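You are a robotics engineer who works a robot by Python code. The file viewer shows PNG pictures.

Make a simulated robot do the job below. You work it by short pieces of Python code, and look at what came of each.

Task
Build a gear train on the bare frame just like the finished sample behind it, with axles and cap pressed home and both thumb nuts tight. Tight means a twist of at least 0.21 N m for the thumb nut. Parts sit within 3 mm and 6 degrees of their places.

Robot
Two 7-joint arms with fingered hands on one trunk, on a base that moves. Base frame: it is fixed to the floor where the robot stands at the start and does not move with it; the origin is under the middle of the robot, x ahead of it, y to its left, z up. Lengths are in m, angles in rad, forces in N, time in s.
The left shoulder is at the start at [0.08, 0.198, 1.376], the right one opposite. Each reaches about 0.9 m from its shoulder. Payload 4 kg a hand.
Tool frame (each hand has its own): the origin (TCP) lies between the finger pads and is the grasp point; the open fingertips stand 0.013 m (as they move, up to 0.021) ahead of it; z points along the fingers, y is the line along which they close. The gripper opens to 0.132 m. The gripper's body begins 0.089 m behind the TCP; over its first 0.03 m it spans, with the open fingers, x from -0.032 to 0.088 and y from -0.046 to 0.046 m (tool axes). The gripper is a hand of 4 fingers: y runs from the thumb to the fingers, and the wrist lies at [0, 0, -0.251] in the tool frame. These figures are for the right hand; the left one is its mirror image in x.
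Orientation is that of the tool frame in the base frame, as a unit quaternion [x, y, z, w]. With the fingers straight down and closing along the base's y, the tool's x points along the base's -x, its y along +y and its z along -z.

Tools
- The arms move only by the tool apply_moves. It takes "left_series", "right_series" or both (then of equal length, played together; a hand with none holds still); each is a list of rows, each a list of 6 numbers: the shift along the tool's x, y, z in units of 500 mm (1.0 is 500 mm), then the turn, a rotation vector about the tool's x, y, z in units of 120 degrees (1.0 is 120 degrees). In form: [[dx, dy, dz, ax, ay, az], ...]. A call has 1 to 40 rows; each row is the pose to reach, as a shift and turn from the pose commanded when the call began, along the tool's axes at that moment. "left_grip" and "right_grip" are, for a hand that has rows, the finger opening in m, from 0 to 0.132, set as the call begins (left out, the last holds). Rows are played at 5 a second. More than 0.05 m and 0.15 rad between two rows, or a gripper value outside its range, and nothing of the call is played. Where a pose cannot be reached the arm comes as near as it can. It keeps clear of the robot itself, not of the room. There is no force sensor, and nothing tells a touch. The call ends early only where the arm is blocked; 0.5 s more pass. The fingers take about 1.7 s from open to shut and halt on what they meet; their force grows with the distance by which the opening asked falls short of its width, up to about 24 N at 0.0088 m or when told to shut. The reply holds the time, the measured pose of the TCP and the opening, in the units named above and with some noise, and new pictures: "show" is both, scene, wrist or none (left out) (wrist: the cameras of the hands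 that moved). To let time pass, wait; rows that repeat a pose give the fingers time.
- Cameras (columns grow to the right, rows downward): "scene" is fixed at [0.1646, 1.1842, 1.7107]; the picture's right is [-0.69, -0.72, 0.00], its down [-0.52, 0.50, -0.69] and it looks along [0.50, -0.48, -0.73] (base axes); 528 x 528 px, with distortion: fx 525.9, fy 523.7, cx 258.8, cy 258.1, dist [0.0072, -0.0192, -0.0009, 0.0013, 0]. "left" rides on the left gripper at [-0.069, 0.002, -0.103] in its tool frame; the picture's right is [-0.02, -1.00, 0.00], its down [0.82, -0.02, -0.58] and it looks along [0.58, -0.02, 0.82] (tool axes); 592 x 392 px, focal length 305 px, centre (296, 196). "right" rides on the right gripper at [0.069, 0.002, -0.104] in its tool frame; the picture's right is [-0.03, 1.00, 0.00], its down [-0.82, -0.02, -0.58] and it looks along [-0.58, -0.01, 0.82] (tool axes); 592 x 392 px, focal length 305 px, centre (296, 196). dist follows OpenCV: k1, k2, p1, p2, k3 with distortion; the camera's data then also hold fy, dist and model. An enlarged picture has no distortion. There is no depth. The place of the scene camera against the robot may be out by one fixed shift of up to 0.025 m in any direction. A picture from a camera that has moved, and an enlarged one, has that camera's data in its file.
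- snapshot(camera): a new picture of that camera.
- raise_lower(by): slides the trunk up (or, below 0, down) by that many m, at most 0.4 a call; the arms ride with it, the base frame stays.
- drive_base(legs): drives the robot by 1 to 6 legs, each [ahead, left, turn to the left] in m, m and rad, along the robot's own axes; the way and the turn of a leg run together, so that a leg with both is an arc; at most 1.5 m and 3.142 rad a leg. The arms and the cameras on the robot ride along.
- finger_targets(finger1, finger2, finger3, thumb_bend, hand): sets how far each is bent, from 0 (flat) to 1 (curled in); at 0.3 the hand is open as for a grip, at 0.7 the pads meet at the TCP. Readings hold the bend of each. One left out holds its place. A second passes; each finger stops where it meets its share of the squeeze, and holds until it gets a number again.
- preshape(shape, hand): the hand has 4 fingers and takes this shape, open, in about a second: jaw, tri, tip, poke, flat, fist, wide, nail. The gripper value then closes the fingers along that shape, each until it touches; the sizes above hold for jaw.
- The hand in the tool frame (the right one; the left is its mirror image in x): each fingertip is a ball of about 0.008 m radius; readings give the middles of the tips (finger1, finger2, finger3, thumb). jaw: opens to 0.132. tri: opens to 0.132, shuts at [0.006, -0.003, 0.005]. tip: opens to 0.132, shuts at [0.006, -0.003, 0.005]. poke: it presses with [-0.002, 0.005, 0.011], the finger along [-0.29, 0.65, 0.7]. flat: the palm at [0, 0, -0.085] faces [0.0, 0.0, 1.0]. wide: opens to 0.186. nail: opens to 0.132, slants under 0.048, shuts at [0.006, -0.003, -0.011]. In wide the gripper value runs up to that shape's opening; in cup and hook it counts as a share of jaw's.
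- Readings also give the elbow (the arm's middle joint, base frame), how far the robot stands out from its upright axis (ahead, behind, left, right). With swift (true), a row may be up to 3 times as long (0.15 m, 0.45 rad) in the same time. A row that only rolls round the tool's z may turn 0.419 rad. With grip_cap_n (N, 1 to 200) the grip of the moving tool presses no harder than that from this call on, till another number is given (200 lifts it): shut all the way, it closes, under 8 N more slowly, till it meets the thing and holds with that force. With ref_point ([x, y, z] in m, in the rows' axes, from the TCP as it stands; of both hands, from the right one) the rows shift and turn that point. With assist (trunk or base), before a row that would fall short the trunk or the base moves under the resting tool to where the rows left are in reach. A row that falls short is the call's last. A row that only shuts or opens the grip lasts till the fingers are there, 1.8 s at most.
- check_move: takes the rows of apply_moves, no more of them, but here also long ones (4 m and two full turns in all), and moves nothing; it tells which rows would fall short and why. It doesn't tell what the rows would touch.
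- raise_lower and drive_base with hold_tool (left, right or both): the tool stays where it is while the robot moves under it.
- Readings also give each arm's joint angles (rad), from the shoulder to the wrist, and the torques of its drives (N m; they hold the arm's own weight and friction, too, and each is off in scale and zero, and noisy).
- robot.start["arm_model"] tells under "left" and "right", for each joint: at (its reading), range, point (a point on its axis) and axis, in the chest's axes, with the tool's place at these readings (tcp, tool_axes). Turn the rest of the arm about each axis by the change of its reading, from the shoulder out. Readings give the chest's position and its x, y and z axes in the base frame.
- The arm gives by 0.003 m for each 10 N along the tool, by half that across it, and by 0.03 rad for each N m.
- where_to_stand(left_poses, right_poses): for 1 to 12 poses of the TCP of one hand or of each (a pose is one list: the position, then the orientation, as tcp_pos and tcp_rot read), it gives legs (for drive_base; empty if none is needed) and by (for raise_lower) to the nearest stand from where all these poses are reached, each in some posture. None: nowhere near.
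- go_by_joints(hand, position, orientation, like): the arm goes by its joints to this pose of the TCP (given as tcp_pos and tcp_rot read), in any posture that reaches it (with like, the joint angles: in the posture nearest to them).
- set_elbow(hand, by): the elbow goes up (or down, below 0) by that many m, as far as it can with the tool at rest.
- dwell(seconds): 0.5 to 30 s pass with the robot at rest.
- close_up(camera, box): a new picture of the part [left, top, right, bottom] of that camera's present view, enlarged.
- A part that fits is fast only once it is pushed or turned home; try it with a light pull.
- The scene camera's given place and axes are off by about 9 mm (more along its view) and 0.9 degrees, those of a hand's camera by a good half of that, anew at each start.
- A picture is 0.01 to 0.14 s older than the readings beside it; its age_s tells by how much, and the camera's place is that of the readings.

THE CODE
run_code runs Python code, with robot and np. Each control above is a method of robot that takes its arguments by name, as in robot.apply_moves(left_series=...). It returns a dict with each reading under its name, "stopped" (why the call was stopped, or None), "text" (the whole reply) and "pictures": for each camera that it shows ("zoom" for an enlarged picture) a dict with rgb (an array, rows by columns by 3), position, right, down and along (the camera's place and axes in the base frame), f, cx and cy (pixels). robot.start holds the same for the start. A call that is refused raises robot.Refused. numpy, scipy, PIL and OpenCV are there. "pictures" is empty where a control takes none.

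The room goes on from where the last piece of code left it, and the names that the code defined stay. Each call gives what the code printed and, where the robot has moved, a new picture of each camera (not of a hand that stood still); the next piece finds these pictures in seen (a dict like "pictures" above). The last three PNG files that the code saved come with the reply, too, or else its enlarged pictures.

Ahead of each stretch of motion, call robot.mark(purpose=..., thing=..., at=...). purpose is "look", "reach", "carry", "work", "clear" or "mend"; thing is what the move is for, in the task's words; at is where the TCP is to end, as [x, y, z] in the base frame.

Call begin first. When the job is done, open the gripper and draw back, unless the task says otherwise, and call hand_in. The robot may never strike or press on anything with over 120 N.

Request:
begin()

```text
The code runs in /workdir/runs/start0.
time: 0.0
left_tcp_pos: [0.3785, 0.5218, 1.1002]
left_tcp_rot: [0.0, 1.0, 0.001, 0.0]
left_grip_width: 0.1319
left_shape: jaw
left_bend: [0.3, 0.3, 0.3, 0.3]
left_fingertips: [[-0.0184, 0.074, 0.0049], [0.0184, 0.0744, 0.0057], [0.0186, -0.0738, 0.0048], [-0.0183, -0.0742, 0.0046]]
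left_joint angles: [0.831, -0.106, 1.67, 0.49, 1.26, -2.824, 2.0]
left_joint torques: [-0.51, 11.75, 12.42, 5.68, -0.12, 0.18, -0.03]
left_elbow: [0.1816, 0.3091, 1.2437]
right_tcp_pos: [0.5927, 0.0248, 1.1004]
right_tcp_rot: [0.0, 1.0, 0.0, 0.0]
right_grip_width: 0.1316
right_shape: jaw
right_bend: [0.3, 0.3, 0.3, 0.3]
right_fingertips: [[0.0177, 0.0735, 0.0054], [-0.0174, 0.0743, 0.0052], [-0.0169, -0.074, 0.0048], [0.0183, -0.0738, 0.0057]]
right_joint angles: [-0.407, 0.623, 0.745, 0.696, 1.843, 2.866, 0.679]
right_joint torques: [0.04, 22.0, 16.67, 5.71, 0.01, -0.03, 0.03]
right_elbow: [0.3261, -0.0901, 1.2411]
trunk travel left (down, up): [-0.785, 0.055]
robot x, y, heading: [0.0015, -0.0002, 0.004]
stands out: [0.654, 0.275, 0.606, 0.285]
chest position: [0.0031, 0.0024, 1.3747]
chest axes: [[1.0, 0.0, -0.0025], [0.0, 1.0, -0.0015], [0.0025, 0.0015, 1.0]]
at 0 s; pictures: scene, right, left
```

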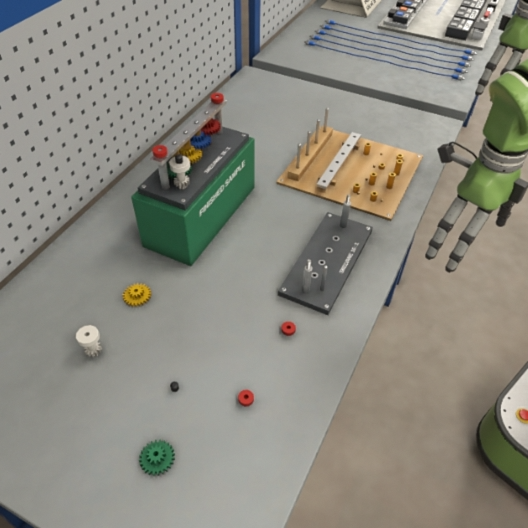

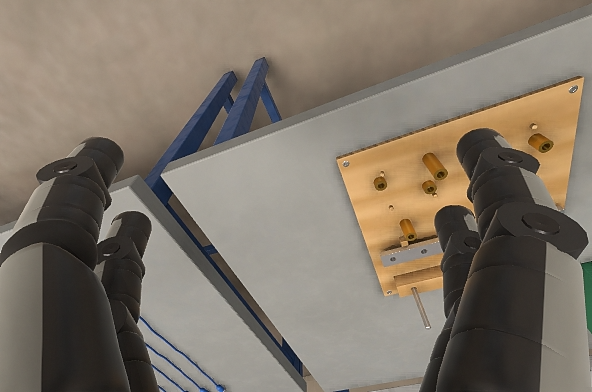

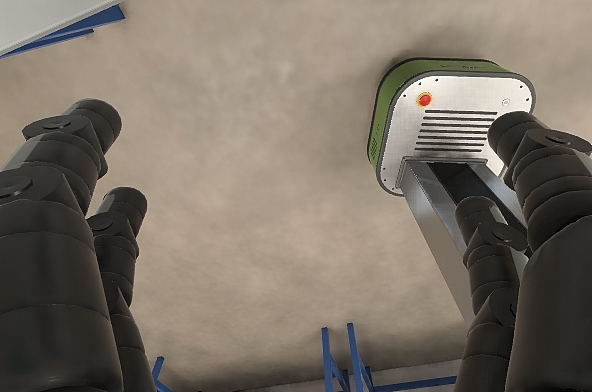

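```python
from PIL import Image
import cv2, json
print(robot.start.keys())
print(robot.start['arm_model'])
for k,v in robot.start['pictures'].items():
    print(k,{a:b for a,b in v.items() if a!='rgb'})
def save(p,name):
    Image.fromarray(p['rgb']).save(name)
r=robot.close_up(camera='scene',box=[130,80,260,210]); z1=r['pictures']['zoom']; print({a:b for a,b in z1.items() if a!='rgb'}, z1['rgb'].shape); print(r['text'])
r=robot.close_up(camera='scene',box=[270,90,430,250]); z2=r['pictures']['zoom']
r=robot.close_up(camera='scene',box=[260,185,400,345]); z3=r['pictures']['zoom']
```

```text
dict_keys(['stopped', 'text', 'time', 'left_tcp_pos', 'left_tcp_rot', 'left_grip_width', 'left_shape', 'left_bend', 'left_fingertips', 'left_joint angles', 'left_joint torques', 'left_elbow', 'right_tcp_pos', 'right_tcp_rot', 'right_grip_width', 'right_shape', 'right_bend', 'right_fingertips', 'right_joint angles', 'right_joint torques', 'right_elbow', 'trunk travel left (down, up)', 'robot x, y, heading', 'stands out', 'chest position', 'chest axes', 'pictures', 'arm_model'])
{'left': {'at': [0.83025, -0.10612, 1.66958, 0.49061, 1.25995, -2.82307, 1.99997], 'range': [[-1.8675, 1.8675], [-1.15192, 2.16421], [-0.45379, 1.65806], [0.03491, 2.56563], [-2.86234, 2.86234], [-2.86234, 2.86234], [-3.00197, 3.00197]], 'point': [[0.0763, 0.1952, 0.1007], [0.0765, 0.1954, 0.0006], [0.065, 0.1825, -0.1664], [0.1784, 0.3066, -0.1311], [0.2479, 0.3828, -0.1174], [0.3716, 0.5182, -0.0204], [0.372, 0.5185, -0.0904]], 'axis': [[-0.0025, -0.0015, 1.0], [0.7381, -0.6747, 0.0008], [0.7381, -0.6747, 0.0008], [0.7381, -0.6747, 0.0008], [-0.5962, -0.6529, -0.4672], [-0.363, -0.7892, 0.4954], [-0.0045, -0.004, 1.0]], 'slides': [False, False, False, False, False, False, False], 'tcp': [0.3728, 0.5192, -0.2718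], 'tool_axes': [[-1.0, 0.0005, -0.0045], [0.0005, 1.0, 0.004], [0.0045, 0.004, -1.0]]}, 'right': {'at': [-0.40753, 0.62256, 0.74508, 0.69621, 1.84237, 2.86531, 0.67911], 'range': [[-1.8675, 1.8675], [-1.15192, 2.16421], [-0.45379, 1.65806], [0.03491, 2.56563], [-2.86234, 2.86234], [-2.86234, 2.86234], [-3.00197, 3.00197]], 'point': [[0.0763, -0.1998, 0.1001], [0.0765, -0.1997, 0.0], [0.1668, -0.1606, -0.1361], [0.3245, -0.0926, -0.1342], [0.4191, -0.0517, -0.1194], [0.5866, 0.0205, -0.0207], [0.587, 0.0207, -0.0907]], 'axis': [[0.0025, 0.0015, -1.0], [0.3963, -0.9181, -0.0004], [0.3963, -0.9181, -0.0004], [0.3963, -0.9181, -0.0004], [0.8076, 0.3484, 0.4758], [0.6762, 0.5451, -0.4956], [0.0045, 0.0028, -1.0]], 'slides': [False, False, False, False, False, False, False], 'tcp': [0.5878, 0.0212, -0.2721], 'tool_axes': [[-1.0, 0.0002, -0.0045], [0.0002, 1.0, 0.0028], [0.0045, 0.0028, -1.0]]}}
scene {'position': array([0.1646, 1.1842, 1.7107]), 'right': array([-0.6935, -0.7205,  0.    ]), 'down': array([-0.5235,  0.5038, -0.6871]), 'along': array([ 0.4951, -0.4765, -0.7266]), 'f': 525.9, 'cx': 258.8, 'cy': 258.1, 'fy': 523.7, 'dist': array([ 0.0072, -0.0192, -0.0009,  0.0013,  0.    ]), 'model': 'radial', 'age_s': 0.067}
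right {'position': array([0.5243, 0.0271, 1.2036]), 'right': array([ 0.0265,  0.9997, -0.0011]), 'down': array([ 0.8162, -0.0209,  0.5774]), 'along': array([ 0.5772, -0.0162, -0.8164]), 'f': 305.2, 'cx': 296.0, 'cy': 196.0, 'age_s': 0.042}
left {'position': array([0.4475, 0.5237, 1.2043]), 'right': array([ 0.0248, -0.9997, -0.    ]), 'down': array([-0.8159, -0.0203,  0.5779]), 'along': array([-0.5778, -0.0143, -0.8161]), 'f': 305.2, 'cx': 296.0, 'cy': 196.0, 'age_s': 0.031}
{'position': array([0.1646, 1.1842, 1.7107]), 'right': array([-0.6935, -0.7205,  0.    ]), 'down': array([-0.5235,  0.5038, -0.6871]), 'along': array([ 0.4951, -0.4765, -0.7266]), 'f': 2128.7, 'cx': 522.3, 'cy': 723.2, 'age_s': 0.067} (528, 528, 3)
4.05 times; it has an f, cx and cy of its own
at 0 s; pictures: 002_zoom.png, 003_zoom.png, 004_zoom.png
```

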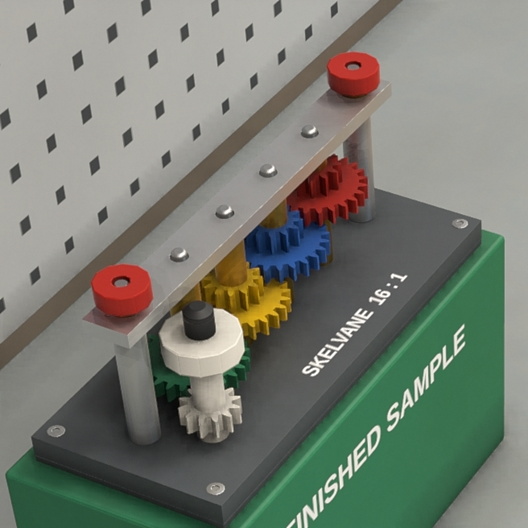

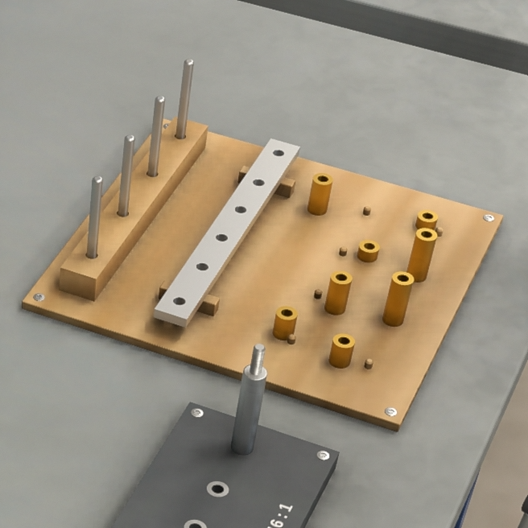

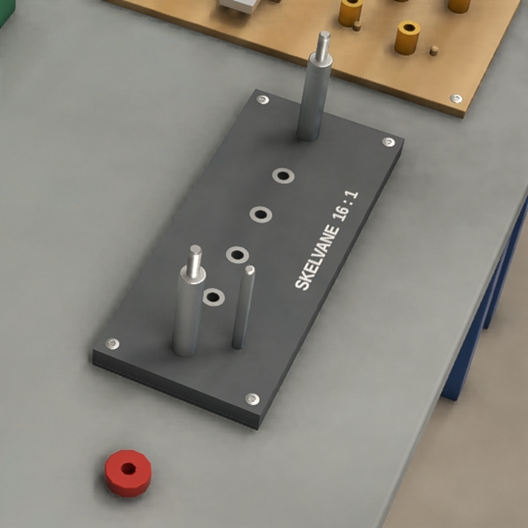

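```python
r=robot.close_up(camera='scene',box=[60,265,190,395]); z4=r['pictures']['zoom']
r=robot.close_up(camera='scene',box=[125,360,265,500]); z5=r['pictures']['zoom']
r=robot.close_up(camera='scene',box=[145,115,230,200]); z6=r['pictures']['zoom']
```

```text
at 0 s; pictures: 005_zoom.png, 006_zoom.png, 007_zoom.png
```

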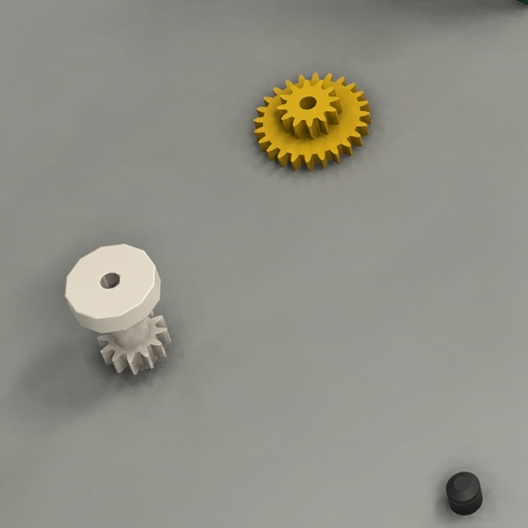

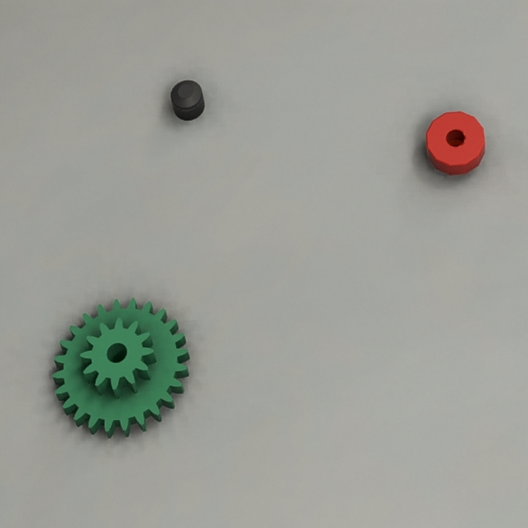

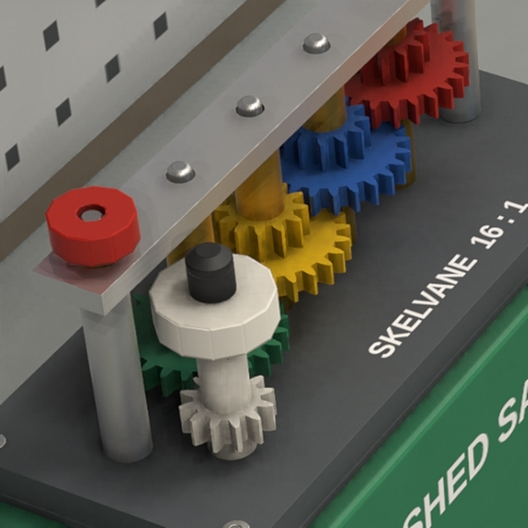

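```python
r=robot.close_up(camera='right',box=[320,60,592,340]); z7=r['pictures']['zoom']; print(z7['rgb'].shape, z7['f'],z7['cx'],z7['cy'])
r=robot.close_up(camera='scene',box=[180,30,360,210]); z8=r['pictures']['zoom']
r=robot.close_up(camera='scene',box=[0,250,278,528]); z9=r['pictures']['zoom']
```

```text
(392, 592, 3) 427.3 177.6 190.4
at 0 s; pictures: 008_zoom.png, 009_zoom.png, 010_zoom.png
```

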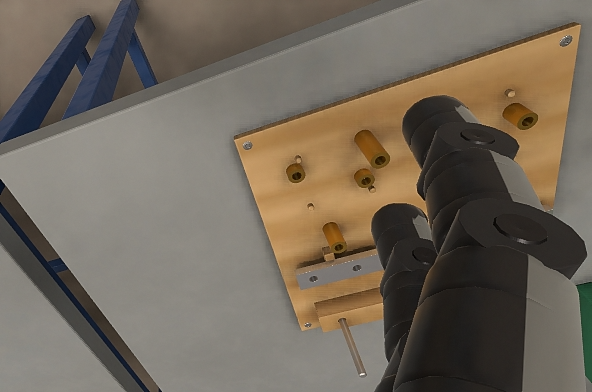

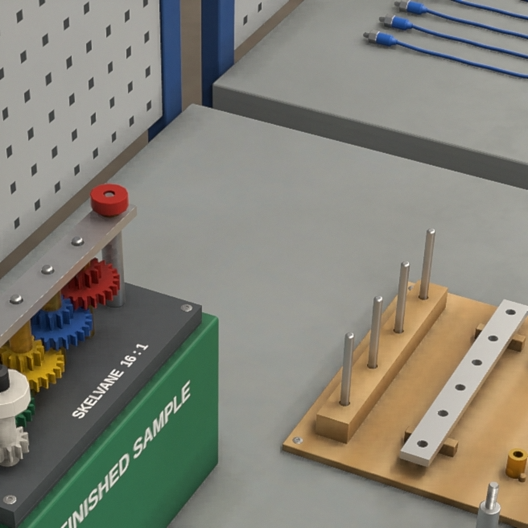

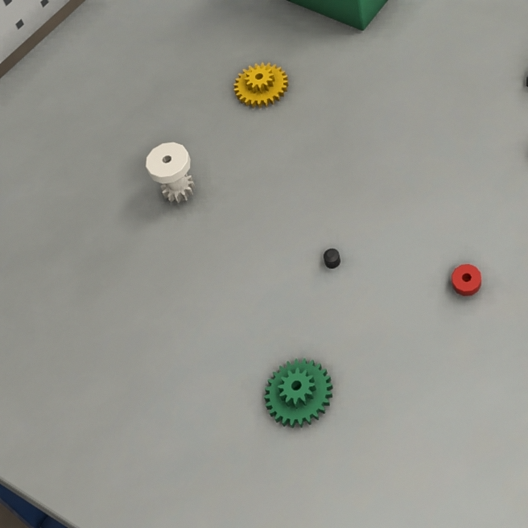

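```python
def ray(p,u,v):
    x=(u-p['cx'])/p['f']; y=(v-p['cy'])/p.get('fy',p['f'])
    if 'dist' in p:
        K=np.array([[p['f'],0,p['cx']],[0,p.get('fy',p['f']),p['cy']],[0,0,1]])
        x,y=cv2.undistortPoints(np.array([[[u,v]]],float),K,np.array(p['dist']))[0,0]
    d=x*np.array(p['right'])+y*np.array(p['down'])+np.array(p['along'])
    return np.array(p['position']),d/np.linalg.norm(d)
def tri(rays):
    A=np.zeros((3,3));b=np.zeros(3)
    for o,d in rays:
        M=np.eye(3)-np.outer(d,d);A+=M;b+=M@o
    X=np.linalg.solve(A,b)
    return X,[float(np.linalg.norm(np.cross(X-o,d))) for o,d in rays]
def onz(p,u,v,z):
    o,d=ray(p,u,v);return o+d*(z-o[2])/d[2]
np.set_printoptions(precision=4,suppress=True,linewidth=150)
for a,b in [((489,218),(247,146)),((391,412),(565,41)),((166,124),(307,326)),((278,153),(313,279)),((259,183),(357,268)),((189,62),(362,374)),((322,179),(339,248)),((428,216),(296,176)),((344,341),(528,121))]:
    print(tri([ray(z2,*a),ray(z7,*b)]))
```

```text
(array([0.7034, 0.0808, 0.8858]), [0.0008448481220440436, 0.0008448481220439082])
(array([0.6245, 0.3159, 0.8747]), [0.0016078355200619388, 0.0016078355200616567])
(array([0.9653, 0.1707, 0.8824]), [0.00788811412115417, 0.007888114121154262])
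(array([0.8584, 0.1565, 0.9017]), [0.004835856156920712, 0.0048358561569205715])
(array([0.8438, 0.1986, 0.9005]), [0.004171331193113202, 0.004171331193112898])
(array([0.9271, 0.198 , 0.969 ]), [0.00805302956355741, 0.008053029563557324])
(array([0.8048, 0.1699, 0.9111]), [0.0032426747526531586, 0.0032426747526533295])
(array([0.7321, 0.1244, 0.8931]), [0.0007403221617674633, 0.0007403221617673714])
(array([0.6819, 0.2997, 0.8958]), [5.581058879856547e-05, 5.5810588798373206e-05])
at 0 s; pictures: none, as the robot has not moved
```

```python
S=robot.start['pictures']['scene']
zt=0.872
for n,(p,u,v,z) in dict(frameFL=(z3,260,417,zt+.012),frameFR=(z3,404,140,zt+.012),frameBL=(z3,93,351,zt+.012),frameBR=(z3,256,90,zt+.012),
  h1=(z3,213,297,zt+.012),h2=(z3,237,255,zt+.012),h3=(z3,260,214,zt+.012),h4=(z3,283,175,zt+.012),postL=(z3,184,349,zt+.012),postR=(z3,309,135,zt+.012),pin=(z3,238,346,zt+.012),
  nut1=(z3,128,468,zt+.012),nut2=(z5,455,138,zt+.012),cap=(z5,186,93,zt+.015),green=(z5,117,352,zt+.018),yellow=(z4,308,102,zt+.018),white=(z4,134,345,zt+.008),
  boxFL=(S,191,265,zt),boxBL=(S,143,246,zt),boxFR=(S,254,189,zt),tabFR=(S,463,122,zt),tabBR=(S,245,65,zt),tabF=(S,284,527,zt),tabL=(S,0,501,zt),tabL2=(S,40,527,zt),tabB=(S,0,291,zt),edge=(S,0,400,zt)).items():
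    print(n,onz(p,u,v,z))
```

```text
frameFL [0.5274 0.6435 0.884 ]
frameFR [0.6171 0.3872 0.884 ]
frameBL [0.6331 0.6792 0.884 ]
frameBR [0.723  0.4219 0.884 ]
h1 [0.6115 0.5921 0.884 ]
h2 [0.6252 0.5535 0.884 ]
h3 [0.6393 0.5142 0.884 ]
h4 [0.6529 0.4746 0.884 ]
postL [0.595  0.6373 0.884 ]
postR [0.6663 0.4309 0.884 ]
pin [0.5734 0.6113 0.884 ]
nut1 [0.5564 0.7277 0.884 ]
nut2 [0.5046 0.8881 0.884 ]
cap [0.6077 0.9641 0.887 ]
green [0.5283 1.0614 0.89  ]
yellow [0.8321 0.8883 0.89  ]
white [0.7746 1.0269 0.88  ]
boxFL [0.8231 0.7545 0.872 ]
boxBL [0.9434 0.7955 0.872 ]
boxFR [0.9169 0.4769 0.872 ]
tabFR [ 0.7185 -0.1705  0.872 ]
tabBR [1.415  0.0457 0.872 ]
tabF [0.3146 0.9885 0.872 ]
tabL [0.6407 1.2756 0.872 ]
tabL2 [0.5644 1.2494 0.872 ]
tabB [1.0402 1.0866 0.872 ]
edge [0.8028 1.1986 0.872 ]
at 0 s; pictures: none, as the robot has not moved
```

```python
r=robot.close_up(camera='scene',box=[340,130,420,210]); z10=r['pictures']['zoom']
r=robot.close_up(camera='scene',box=[170,90,250,170]); z11=r['pictures']['zoom']
r=robot.close_up(camera='right',box=[296,196,592,392]); z12=r['pictures']['zoom']
print(z10['f'],z11['f'])
```

```text
3459.0 3462.5
at 0 s; pictures: 011_zoom.png, 012_zoom.png, 013_zoom.png
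```

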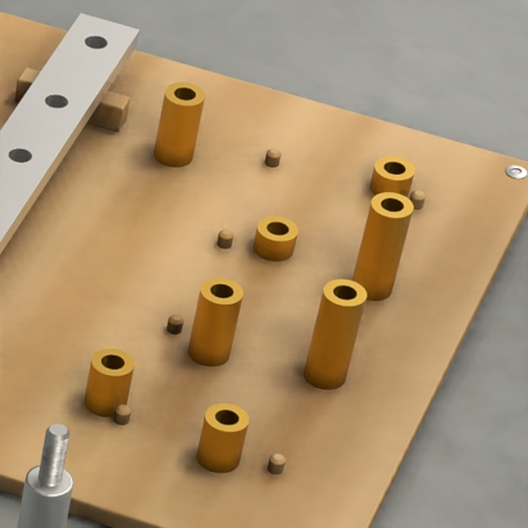

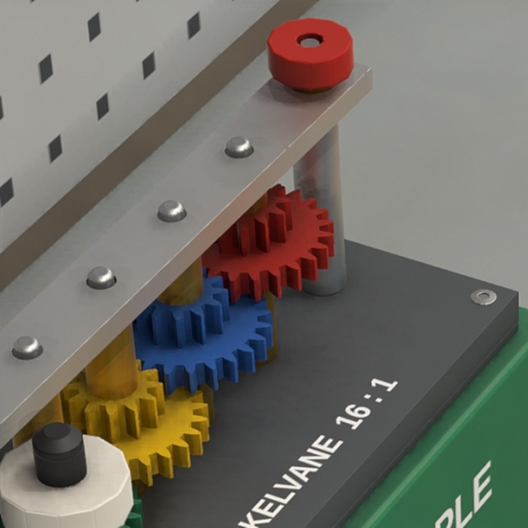

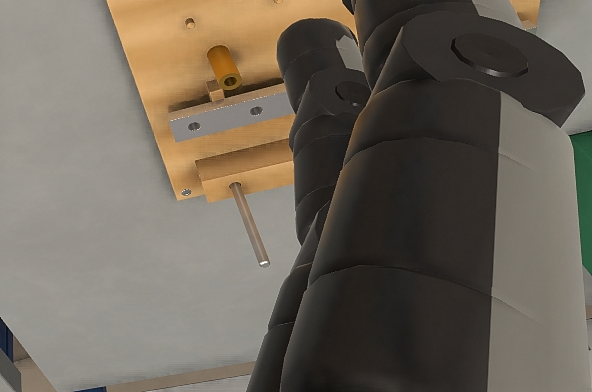

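```python
from scipy.spatial.transform import Rotation as Rot
from scipy.optimize import least_squares
AM=robot.start['arm_model']
def fk(h,q):
    m=AM[h];R=np.eye(3);t=np.zeros(3);pts=[]
    for i in range(7):
        a=np.array(m['axis'][i]);p=np.array(m['point'][i])
        pts.append(R@p+t)
        Ri=Rot.from_rotvec(a/np.linalg.norm(a)*(q[i]-m['at'][i])).as_matrix()
        t=t+R@(p-Ri@p);R=R@Ri
    return R@np.array(m['tcp'])+t,R@np.array(m['tool_axes']).T,pts
TH=np.radians(19.2)
def T2B(u,v,z=None):
    x=u*np.cos(TH)-v*np.sin(TH);y=u*np.sin(TH)+v*np.cos(TH)
    return np.array([x,y] if z is None else [x,y,z])
def B2T(p):
    return np.array([p[0]*np.cos(TH)+p[1]*np.sin(TH),-p[0]*np.sin(TH)+p[1]*np.cos(TH)]+list(p[2:]))
def Rdown(yaw):  # yaw = heading of tool y relative to base +y
    return Rot.from_euler('z',yaw).as_matrix()@np.diag([-1.,1,-1])
def ik(h,p,R,q0):
    rg=np.array(AM[h]['range'])
    def f(q):
        P,Q,_=fk(h,q)
        return np.r_[(P-p)*10,Rot.from_matrix(Q@R.T).as_rotvec()*2,0.002*(q-q0)]
    s=least_squares(f,np.clip(q0,rg[:,0]+1e-3,rg[:,1]-1e-3),bounds=(rg[:,0],rg[:,1]))
    return s.x,np.linalg.norm(s.fun[:6])
for h in ['right','left']:
    q0=np.array(AM[h]['at'])
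    for dz in [-0.47,-0.37,-0.27]:
        for dx in [0.3,0.4,0.5,0.6,0.65,0.7]:
            q,e=ik(h,np.array([dx,0,dz]),Rdown(0),q0)
            print(h,dz,dx,q.round(2),round(e,3))
r=robot.snapshot(camera='right');print(r.keys(), r['text'])
```

```text
right -0.47 0.3 [-0.73 -0.35  0.52  1.84  1.99  2.71  1.15] 0.0
right -0.47 0.4 [-0.55 -0.12  0.56  1.53  2.09  2.58  1.07] 0.0
right -0.47 0.5 [-0.44  0.18  0.51  1.17  2.25  2.37  1.12] 0.0
right -0.47 0.6 [-0.36  0.62  0.29  0.74  2.46  2.04  1.25] 0.0
right -0.47 0.65 [-0.33  1.11 -0.1   0.39  2.63  1.68  1.4 ] 0.0
right -0.47 0.7 [-0.31  1.23 -0.21  0.33  2.71  1.48  1.45] 0.282
right -0.37 0.3 [-0.73 -0.78  1.44  1.4   1.85  2.86  1.  ] 0.0
right -0.37 0.4 [-0.55 -0.38  1.29  1.15  1.84  2.86  0.83] 0.0
right -0.37 0.5 [-0.44  0.13  0.84  1.08  1.84  2.86  0.71] 0.0
right -0.37 0.6 [-0.36  0.61  0.45  0.85  2.18  2.47  0.97] 0.0
right -0.37 0.65 [-0.33  0.91  0.23  0.61  2.37  2.19  1.14] 0.0
right -0.37 0.7 [-0.31  1.38 -0.21  0.33  2.6   1.76  1.34] 0.116
right -0.27 0.3 [-0.73 -0.98  1.66  1.55  1.85  2.86  1.  ] 0.399
right -0.27 0.4 [-0.55 -0.5   1.66  1.01  1.84  2.86  0.83] 0.3
right -0.27 0.5 [-0.44  0.08  1.49  0.48  1.84  2.86  0.71] 0.0
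right -0.27 0.6 [-0.36  0.65  0.73  0.68  1.86  2.85  0.65] 0.0
right -0.27 0.65 [-0.34  0.97  0.35  0.63  2.11  2.56  0.88] 0.0
right -0.27 0.7 [-0.31  1.54 -0.21  0.33  2.47  2.01  1.21] 0.05
left -0.47 0.3 [-0.72 -0.93  1.52  1.1   0.71 -2.09  3.  ] 0.0
left -0.47 0.4 [-0.54 -0.53  1.45  0.77  0.71 -2.08  2.82] 0.0
left -0.47 0.5 [-0.43 -0.05  1.18  0.51  0.67 -2.02  2.68] 0.0
left -0.47 0.6 [-0.36  0.53  0.66  0.34  0.59 -1.86  2.52] 0.0
left -0.47 0.65 [-0.33  1.07  0.01  0.31  0.5  -1.66  2.4 ] 0.0
left -0.47 0.7 [-0.3   1.23 -0.21  0.33  0.43 -1.48  2.3 ] 0.275
left -0.37 0.3 [-0.65 -1.1   1.66  1.35  0.88 -2.29  3.  ] 0.288
left -0.37 0.4 [-0.53 -0.58  1.66  0.82  0.92 -2.41  3.  ] 0.073
left -0.37 0.5 [-0.43 -0.06  1.44  0.45  0.86 -2.32  2.86] 0.0
left -0.37 0.6 [-0.36  0.5   0.92  0.32  0.76 -2.17  2.69] 0.0
left -0.37 0.65 [-0.33  0.86  0.51  0.29  0.68 -2.03  2.58] 0.0
left -0.37 0.7 [-0.3   1.38 -0.21  0.33  0.55 -1.76  2.42] 0.108
left -0.27 0.3 [-0.59 -1.15  1.66  1.65  1.03 -2.45  3.  ] 0.701
left -0.27 0.4 [-0.5  -0.63  1.66  1.13  1.07 -2.57  3.  ] 0.562
left -0.27 0.5 [-0.43  0.09  1.66  0.2   1.02 -2.54  3.  ] 0.069
left -0.27 0.6 [-0.36  0.6   1.08  0.21  0.94 -2.44  2.87] 0.0
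left -0.27 0.65 [-0.33  0.92  0.66  0.23  0.85 -2.31  2.74] 0.0
left -0.27 0.7 [-0.3   1.54 -0.21  0.33  0.67 -2.01  2.54] 0.042
dict_keys(['stopped', 'text', 'taken', 'pictures']) taken
at 0 s; pictures: none, as the robot has not moved
```

```python
for i in range(4):
    p=robot.snapshot(camera='right')['pictures']['right']
    print(p['position'],p['right'],p['down'],p['along'],p['age_s'])
print(robot.start['right_tcp_rot'],robot.start['right_tcp_pos'])
r=robot.close_up(camera='right',box=[330,140,450,220]); za=r['pictures']['zoom']; print({a:b for a,b in za.items() if a!='rgb'})
r=robot.close_up(camera='right',box=[480,70,592,160]); zb=r['pictures']['zoom']
r=robot.close_up(camera='right',box=[360,220,480,335]); zc=r['pictures']['zoom']
print(robot.where_to_stand(right_poses=[[0.93,0.2,0.96,0,1,0,0],[0.63,0.53,1.0,0,1,0,0],[0.63,0.53,0.89,0,1,0,0]],left_poses=[[0.53,1.06,0.89,0,1,0,0],[0.63,0.53,1.0,0,1,0,0]])['text'])
```

```text
[0.5243 0.0271 1.2036] [ 0.0265  0.9997 -0.0011] [ 0.8162 -0.0209  0.5774] [ 0.5772 -0.0162 -0.8164] 0.042
[0.5243 0.0271 1.2036] [ 0.0265  0.9997 -0.0011] [ 0.8162 -0.0209  0.5774] [ 0.5772 -0.0162 -0.8164] 0.042
[0.5243 0.0271 1.2036] [ 0.0265  0.9997 -0.0011] [ 0.8162 -0.0209  0.5774] [ 0.5772 -0.0162 -0.8164] 0.042
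[0.5243 0.0271 1.2036] [ 0.0265  0.9997 -0.0011] [ 0.8162 -0.0209  0.5774] [ 0.5772 -0.0162 -0.8164] 0.042
[0.0, 1.0, 0.0, 0.0] [0.5927, 0.0248, 1.1004]
{'position': array([0.5243, 0.0271, 1.2036]), 'right': array([ 0.0265,  0.9997, -0.0011]), 'down': array([ 0.8162, -0.0209,  0.5774]), 'along': array([ 0.5772, -0.0162, -0.8164]), 'f': 1495.5, 'cx': -164.6, 'cy': 274.4, 'age_s': 0.042}
legs: [[0.375, 0.45, 0.0]]
by: 0.0
at 0 s; pictures: scene, 019_zoom.png, 020_zoom.png, 021_zoom.png
```

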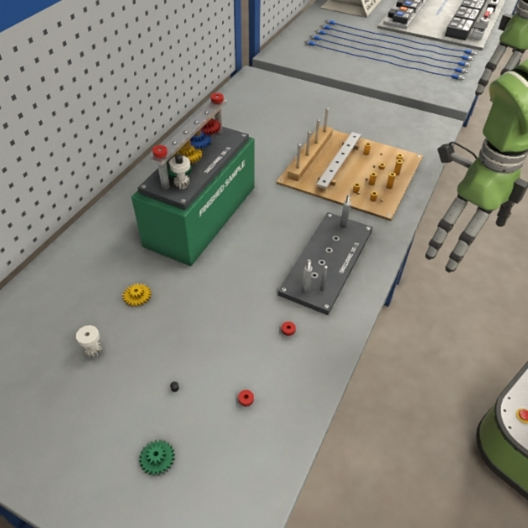

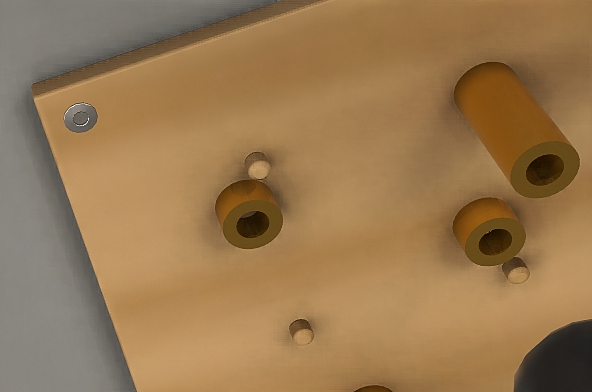

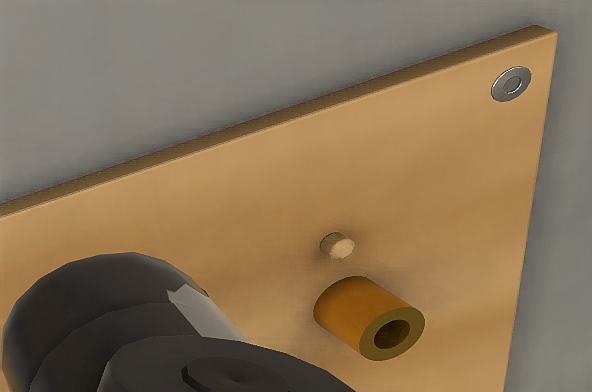

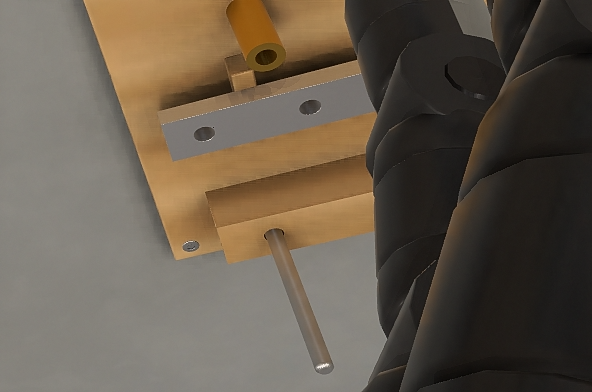

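```python
ST=dict(robot.start)
LOG=[]
def upd(r):
    for k,v in r.items():
        if k not in('pictures','text'): ST[k]=v
    LOG.append({k:v for k,v in r.items() if k!='pictures'})
    return r
def leg_to(xy,hd):
    x,y,h=ST['robot x, y, heading']
    d=Rot.from_euler('z',-h).as_matrix()[:2,:2]@(np.array(xy)-[x,y]);t=hd-h
    if abs(t)>1e-4:
        V=np.array([[np.sin(t),-(1-np.cos(t))],[1-np.cos(t),np.sin(t)]])/t
        d=np.linalg.solve(V,d)
    return [float(d[0]),float(d[1]),float(t)]
lg=leg_to(T2B(0.31,0.30),TH);print(lg)
robot.mark(purpose='reach',thing='bare frame and parts',at=T2B(0.90,0.325,1.10).tolist())
r=upd(robot.drive_base(legs=[lg]));print(r['text'])
```

```text
[0.2560458747475857, 0.349027550153422, 0.33110321638291124]
time: 3.2
left_tcp_pos: [0.3806, 1.0067, 1.0986]
left_tcp_rot: [-0.165, 0.986, -0.001, -0.002]
left_grip_width: 0.1319
left_shape: jaw
left_bend: [0.3, 0.3, 0.3, 0.3]
left_fingertips: [[-0.0184, 0.074, 0.0049], [0.0184, 0.0744, 0.0057], [0.0186, -0.0738, 0.0048], [-0.0183, -0.0742, 0.0046]]
left_joint angles: [0.831, -0.105, 1.669, 0.487, 1.26, -2.824, 2.0]
left_joint torques: [-0.58, 11.85, 12.74, 6.15, -0.03, 0.09, -0.03]
left_elbow: [0.262, 0.7354, 1.2427]
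right_tcp_pos: [0.7453, 0.6054, 1.1007]
right_tcp_rot: [-0.164, 0.986, -0.002, 0.0]
right_grip_width: 0.1316
right_shape: jaw
right_bend: [0.3, 0.3, 0.3, 0.3]
right_fingertips: [[0.0177, 0.0735, 0.0054], [-0.0174, 0.0743, 0.0052], [-0.0169, -0.074, 0.0048], [0.0183, -0.0738, 0.0057]]
right_joint angles: [-0.408, 0.627, 0.744, 0.693, 1.841, 2.866, 0.679]
right_joint torques: [0.88, 21.8, 16.74, 5.53, -0.07, 0.03, 0.02]
right_elbow: [0.5343, 0.4071, 1.2396]
trunk travel left (down, up): [-0.785, 0.055]
robot x, y, heading: [0.1942, 0.3842, 0.33]
stands out: [0.656, 0.275, 0.607, 0.283]
chest position: [0.1944, 0.3925, 1.3759]
chest axes: [[0.9457, 0.3249, -0.0036], [-0.3249, 0.9457, -0.003], [0.0024, 0.004, 1.0]]
at 3 s; pictures: scene, right, left
```

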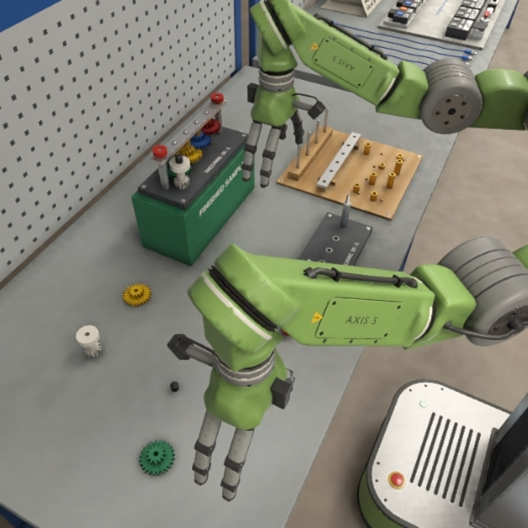

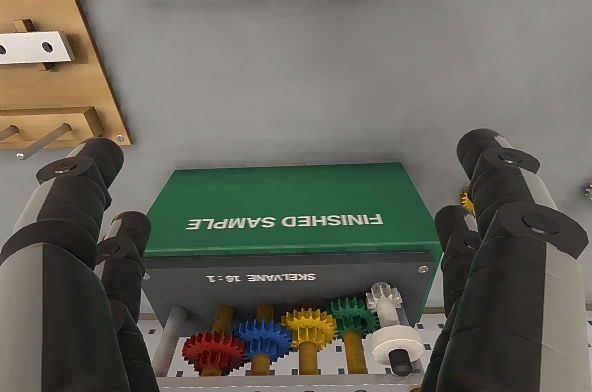

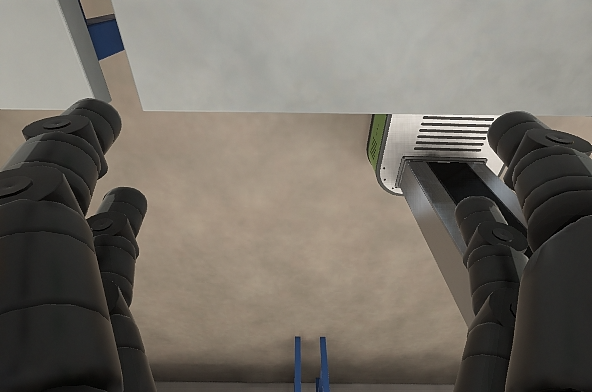

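```python
PIC={}
def zoom(cam,box,name=None):
    p=robot.close_up(camera=cam,box=[float(b) for b in box])['pictures']['zoom'];p=dict(p);p['cam']=cam
    p['tool']={h:(np.array(ST[h+'_tcp_pos']),np.array(ST[h+'_tcp_rot'])) for h in('left','right')}
    if name: PIC[name]=p
    return p
a1=zoom('right',[150,280,300,392],'a1');a2=zoom('right',[290,270,440,392],'a2');a3=zoom('right',[0,10,150,170],'a3')
print(a1['position'],a1['right'],a1['along'])
```

```text
[0.6795 0.5851 1.2031] [-0.3014  0.9535 -0.0003] [ 0.5497  0.1735 -0.8172]
at 3 s; pictures: 026_zoom.png, 027_zoom.png, 028_zoom.png
```

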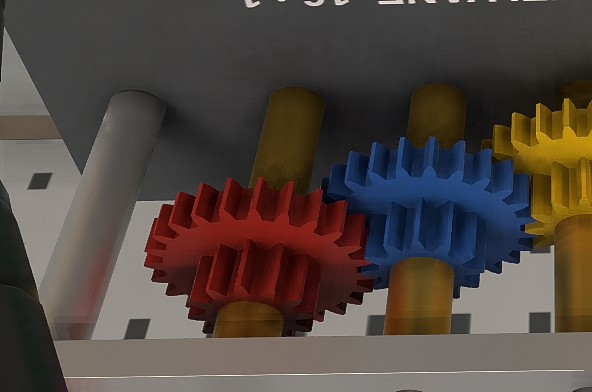

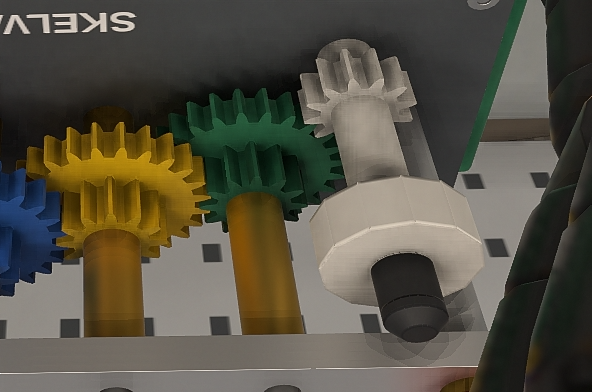

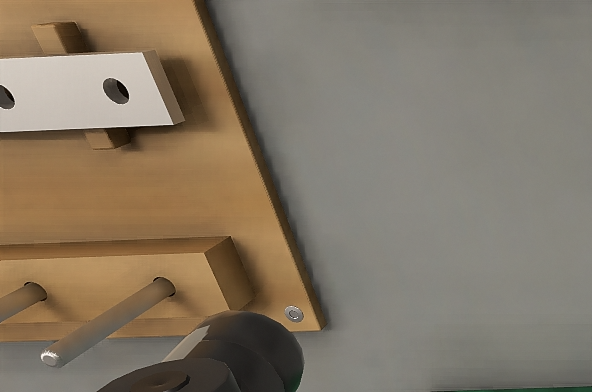

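```python
def vert_h(p,base,top,z0):
    B=onz(p,*base,z0);o,d=ray(p,*top)
    X,e=tri([(B,np.array([0,0,1.])),(o,d)])
    return B2T(B),round(X[2]-z0,4),np.round(e[0],4)
zb_=0.880
for n,b,t in [('XL',(325,374),(344,292)),('L',(209,351),(221,291)),('M',(220,459),(226,417)),('S',(274,247),(277,229)),('L2',(173,153),(184,94)),('XL2',(372,287),(391,204)),('M2',(107,402),(112,362))]:
    print(n,vert_h(z10,b,t,zb_))
print('post',vert_h(z3,(184,347),(192,273),0.884),vert_h(z3,(184,347),(195,249),0.884))
print('pin',vert_h(z3,(238,346),(250,269),0.884))
print('axle',vert_h(z2,(92,255),(97,180),0.90))
def proj(p,X):
    X=np.atleast_2d(X)-p['position'];c=np.c_[X@p['right'],X@p['down'],X@p['along']]
    return np.c_[p['cx']+p['f']*c[:,0]/c[:,2],p['cy']+p['f']*c[:,1]/c[:,2]]
def wid(p,X,px): return px*((X-p['position'])@p['along'])/p['f']
print('gear',wid(z5,np.array([0.5283,1.0614,0.88]),135),'pinion',wid(z5,np.array([0.5283,1.0614,0.89]),75),'nut',wid(z5,np.array([0.5046,0.8881,0.884]),59),'cap',wid(z5,np.array([0.6077,0.9641,0.887]),33),'knob',wid(z4,np.array([0.7746,1.0269,0.93]),93))
g1=zoom('scene',[130,430,185,485],'g1');g2=zoom('scene',[110,265,165,320],'g2');g3=zoom('scene',[62,315,117,370],'g3')
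```

```text
XL (array([ 0.7216, -0.0025,  0.88  ]), np.float64(0.0387), np.float64(0.0))
L (array([0.7653, 0.0041, 0.88  ]), np.float64(0.0285), np.float64(0.0))
M (array([0.7413, 0.0631, 0.88  ]), np.float64(0.0198), np.float64(0.0005))
S (array([ 0.7634, -0.0702,  0.88  ]), np.float64(0.0087), np.float64(0.0001))
L2 (array([ 0.8196, -0.1123,  0.88  ]), np.float64(0.0285), np.float64(0.0001))
XL2 (array([ 0.7214, -0.0627,  0.88  ]), np.float64(0.0393), np.float64(0.0001))
M2 (array([0.7897, 0.0507, 0.88  ]), np.float64(0.019), np.float64(0.0003))
post (array([0.7722, 0.4047, 0.884 ]), np.float64(0.0684), np.float64(0.0002)) (array([0.7722, 0.4047, 0.884 ]), np.float64(0.0893), np.float64(0.0003))
pin (array([0.7425, 0.3887, 0.884 ]), np.float64(0.0712), np.float64(0.0004))
axle (array([0.9477, 0.0526, 0.9   ]), np.float64(0.0685), np.float64(0.0))
gear 0.05770328028726591 pinion 0.03178079569101153 nut 0.027252827655686956 cap 0.015454995198700708 knob 0.04133133743292855
at 3 s; pictures: 029_zoom.png, 030_zoom.png, 031_zoom.png
```

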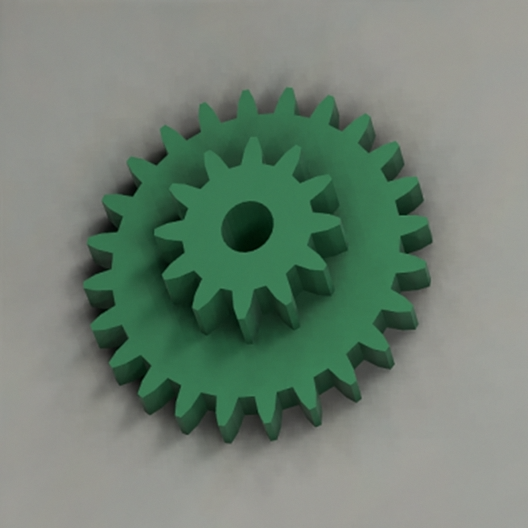

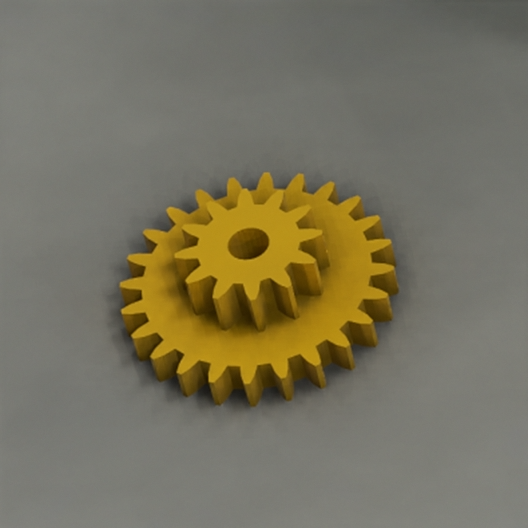

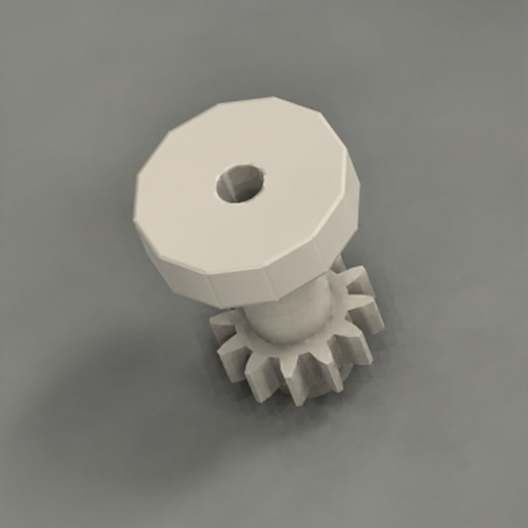

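```python
robot.mark(purpose='reach',thing='axle',at=T2B(0.947,0.052,0.96).tolist())
r=upd(robot.preshape(shape='tip',hand='right'));print(r['text'])
s1=zoom('scene',[225,70,345,200])
```

```text
time: 4.1
left_tcp_pos: [0.3794, 1.0041, 1.1003]
left_tcp_rot: [-0.165, 0.986, 0.0, -0.001]
left_grip_width: 0.1319
left_shape: jaw
left_bend: [0.3, 0.3, 0.3, 0.3]
left_fingertips: [[-0.0184, 0.074, 0.0049], [0.0184, 0.0744, 0.0057], [0.0186, -0.0738, 0.0048], [-0.0183, -0.0742, 0.0046]]
left_joint angles: [0.831, -0.106, 1.672, 0.489, 1.26, -2.824, 2.002]
left_joint torques: [-0.29, 11.09, 12.68, 6.0, -0.14, 0.13, -0.03]
left_elbow: [0.2648, 0.737, 1.2435]
right_tcp_pos: [0.7442, 0.6024, 1.1005]
right_tcp_rot: [-0.164, 0.986, -0.001, -0.001]
right_grip_width: 0.1316
right_shape: tip
right_bend: [0.3, 0.3, 0.3, 0.3]
right_fingertips: [[0.0177, 0.0735, 0.0054], [-0.0174, 0.0743, 0.0052], [-0.0169, -0.074, 0.0048], [0.0183, -0.0738, 0.0057]]
right_joint angles: [-0.408, 0.627, 0.744, 0.693, 1.841, 2.866, 0.679]
right_joint torques: [0.26, 21.68, 16.57, 5.63, -0.01, -0.01, 0.04]
right_elbow: [0.5343, 0.4071, 1.2396]
trunk travel left (down, up): [-0.785, 0.055]
robot x, y, heading: [0.1942, 0.3841, 0.33]
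stands out: [0.655, 0.275, 0.606, 0.285]
chest position: [0.1946, 0.3892, 1.3753]
chest axes: [[0.9458, 0.3248, -0.0024], [-0.3248, 0.9458, -0.0015], [0.0018, 0.0023, 1.0]]
at 4 s; pictures: scene, 033_zoom.png
```

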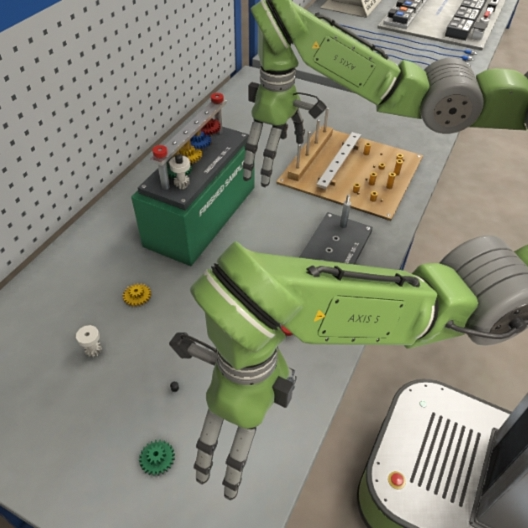

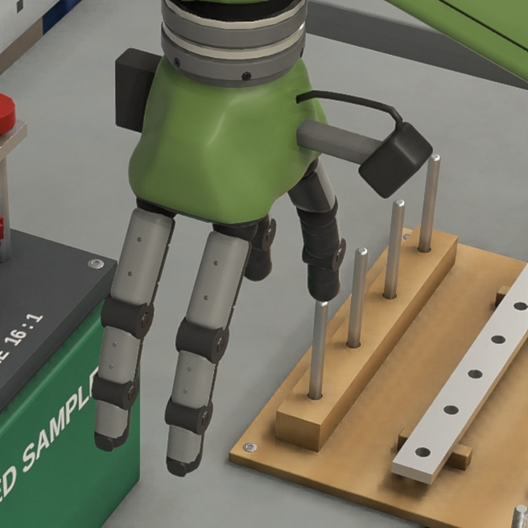

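```python
from scipy.spatial.transform import Slerp
def meas(h): return np.array(ST[h+'_tcp_pos']),Rot.from_quat(ST[h+'_tcp_rot']).as_matrix()
CMD={h:meas(h) for h in('left','right')}
def RT(yawdeg): return Rdown(TH+np.radians(yawdeg))
def path(h,wps,v=0.04,w=0.14,rnd=0.03,ease=True,n=None):
    P=[CMD[h][0]]+[np.array(a[0],float) for a in wps];R=[CMD[h][1]]+[a[1] for a in wps]
    rs=Rot.from_matrix(np.array(R));sl=Slerp(np.arange(len(P)),rs);P=np.array(P)
    s=np.linspace(0,len(P)-1,200*(len(P)-1)+1)
    X=np.c_[[np.interp(s,np.arange(len(P)),P[:,k]) for k in range(3)]].T
    for i in range(1,len(P)-1):   # round the corners
        la=np.linalg.norm(P[i]-P[i-1]);lb=np.linalg.norm(P[i+1]-P[i])
        if la<1e-4 or lb<1e-4 or rnd<=0: continue
        fa=min(rnd/la,0.45);fb=min(rnd/lb,0.45)
        A=P[i]+(P[i-1]-P[i])*fa;B=P[i]+(P[i+1]-P[i])*fb
        m=(s>=i-fa)&(s<=i+fb);t=((s[m]-(i-fa))/(fa+fb))[:,None]
        X[m]=(1-t)**2*A+2*t*(1-t)*P[i]+t**2*B
    Q=sl(s)
    c=np.r_[0,np.cumsum(np.maximum(np.linalg.norm(np.diff(X,axis=0),axis=1)/v,(Q[1:]*Q[:-1].inv()).magnitude()/w)+1e-9)]
    L=c[-1]
    if n is None: n=int(np.ceil(L))+(2 if ease and L>1.5 else 0)
    n=max(n,1)
    wt=np.ones(n)
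    if ease and n>=4: wt[0]=0.4;wt[-1]=0.3;wt[-2]=0.7;wt[1]=0.8 if n>4 else 0.7
    cc=np.cumsum(wt)/wt.sum()*L
    ss=np.clip(np.interp(cc,c,s),0,len(P)-1);ss[-1]=len(P)-1
    return [(np.array([np.interp(a,s,X[:,k]) for k in range(3)]),sl(a).as_matrix()) for a in ss]
def rows(h,ps):
    p0,R0=CMD[h]
    return [list(map(float,np.r_[R0.T@(p-p0)/0.5,Rot.from_matrix(R0.T@R).as_rotvec()/np.radians(120)])) for p,R in ps]
def report(h):
    p,R=meas(h)
    print(h,'T',B2T(p),'err mm',((B2T(p)-B2T(CMD[h][0]))*1000).round(1),'rot',(Rot.from_matrix(R@CMD[h][1].T).as_rotvec()).round(3),'w',ST[h+'_grip_width'],'bend',ST[h+'_bend'],'q',ST[h+'_joint angles'])
def play(L=None,Rr=None,lg=None,rg=None,**kw):
    n=max(len(L or []),len(Rr or []));a={}
    if L: L=L+[L[-1]]*(n-len(L));a['left_series']=rows('left',L)
    if Rr: Rr=Rr+[Rr[-1]]*(n-len(Rr));a['right_series']=rows('right',Rr)
    if lg is not None:a['left_grip']=float(lg)
    if rg is not None:a['right_grip']=float(rg)
    r=upd(robot.apply_moves(**a,**kw))
    if L:CMD['left']=L[-1]
    if Rr:CMD['right']=Rr[-1]
    if r['stopped']: print('STOPPED',r['stopped'],r['text'][:400])
    if L:report('left')
    if Rr:report('right')
    return r
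def go(h,wps,g=None,v=0.04,w=0.14,rnd=0.03,ease=True,n=None,**kw):
    ps=path(h,wps,v,w,rnd,ease,n)
    return play(L=ps,lg=g,**kw) if h=='left' else play(Rr=ps,rg=g,**kw)
def chk(h,ps): print(robot.check_move(**{h+'_series':rows(h,ps)})['text'])
PO={'right':np.array([0.018,0,0.005]),'left':np.array([-0.018,0,0.005])}
def pp(h,uvz,yaw):
    R=RT(yaw);return (T2B(*uvz)-R@PO[h],R)
print(B2T(tri([ray(a3,51,358),ray(z2,97,180)])[0]),tri([ray(a3,51,358),ray(z2,97,180)])[1])
ps=path('right',[pp('right',(0.945,0.052,1.025),0)]);chk('right',ps);print(len(ps))
r=play(Rr=ps,rg=0.03);print(r['right_fingertips'])
```

```text
[0.8909 0.2043 1.0807] [0.0036871361620126005, 0.0036871361620127857]
every row is in reach
right fingertips at the last pose, as now bent (base frame): [[0.851, 0.429, 1.026], [0.885, 0.441, 1.026], [0.934, 0.302, 1.026], [0.9, 0.29, 1.026]]
10
right T [0.9622 0.0509 1.0301] err mm [-0.8 -1.1  0.1] rot [-0.002  0.002 -0.005] w 0.0292 bend [0.61, 0.61, 0.61, 0.61] q [0.089, 0.651, 0.557, 0.644, 2.267, 2.347, 0.607]
[[0.0177, 0.0229, 0.0049], [-0.0181, 0.0234, 0.0056], [-0.017, -0.0229, 0.0047], [0.0173, -0.0236, 0.0055]]
at 7 s; pictures: scene, right
```

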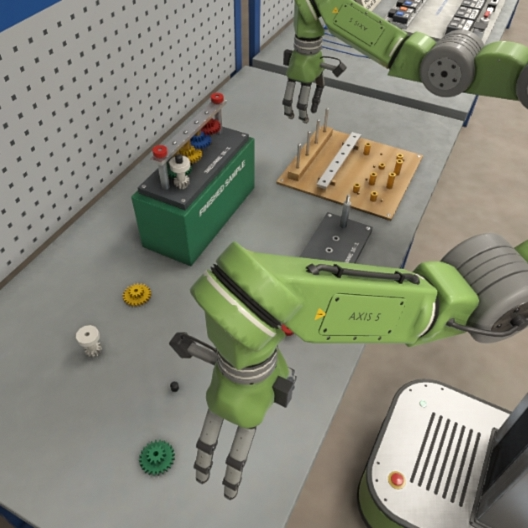

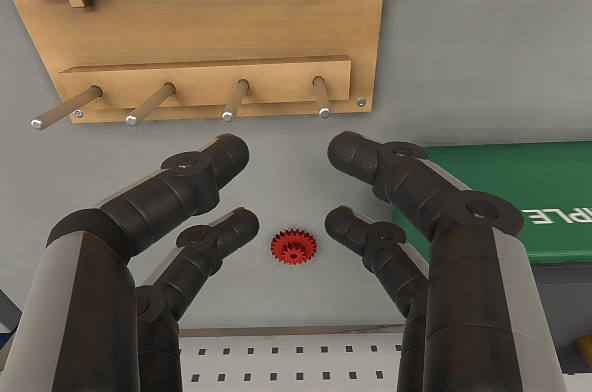

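```python
PIC['start_r']=dict(robot.start['pictures']['right'],cam='right')
for n,p in dict(za=za,zb=zb,zc=zc,z7=z7).items(): PIC[n]=dict(p,cam='right')
for n,p in dict(z1=z1,z2=z2,z3=z3,z4=z4,z5=z5,z6=z6,z10=z10,z11=z11).items(): PIC[n]=dict(p,cam='scene')
b0=dict(seen['right'],cam='right');PIC['b0']=b0
b1=zoom('right',[20,50,180,150],'b1');b2=zoom('right',[205,55,385,175],'b2');b3=zoom('right',[200,180,380,290],'b3')
print(B2T(onz(b0,293,256,0.892)))
```

```text
[1.1478 0.0426 0.892 ]
at 7 s; pictures: 038_zoom.png, 039_zoom.png, 040_zoom.png
```

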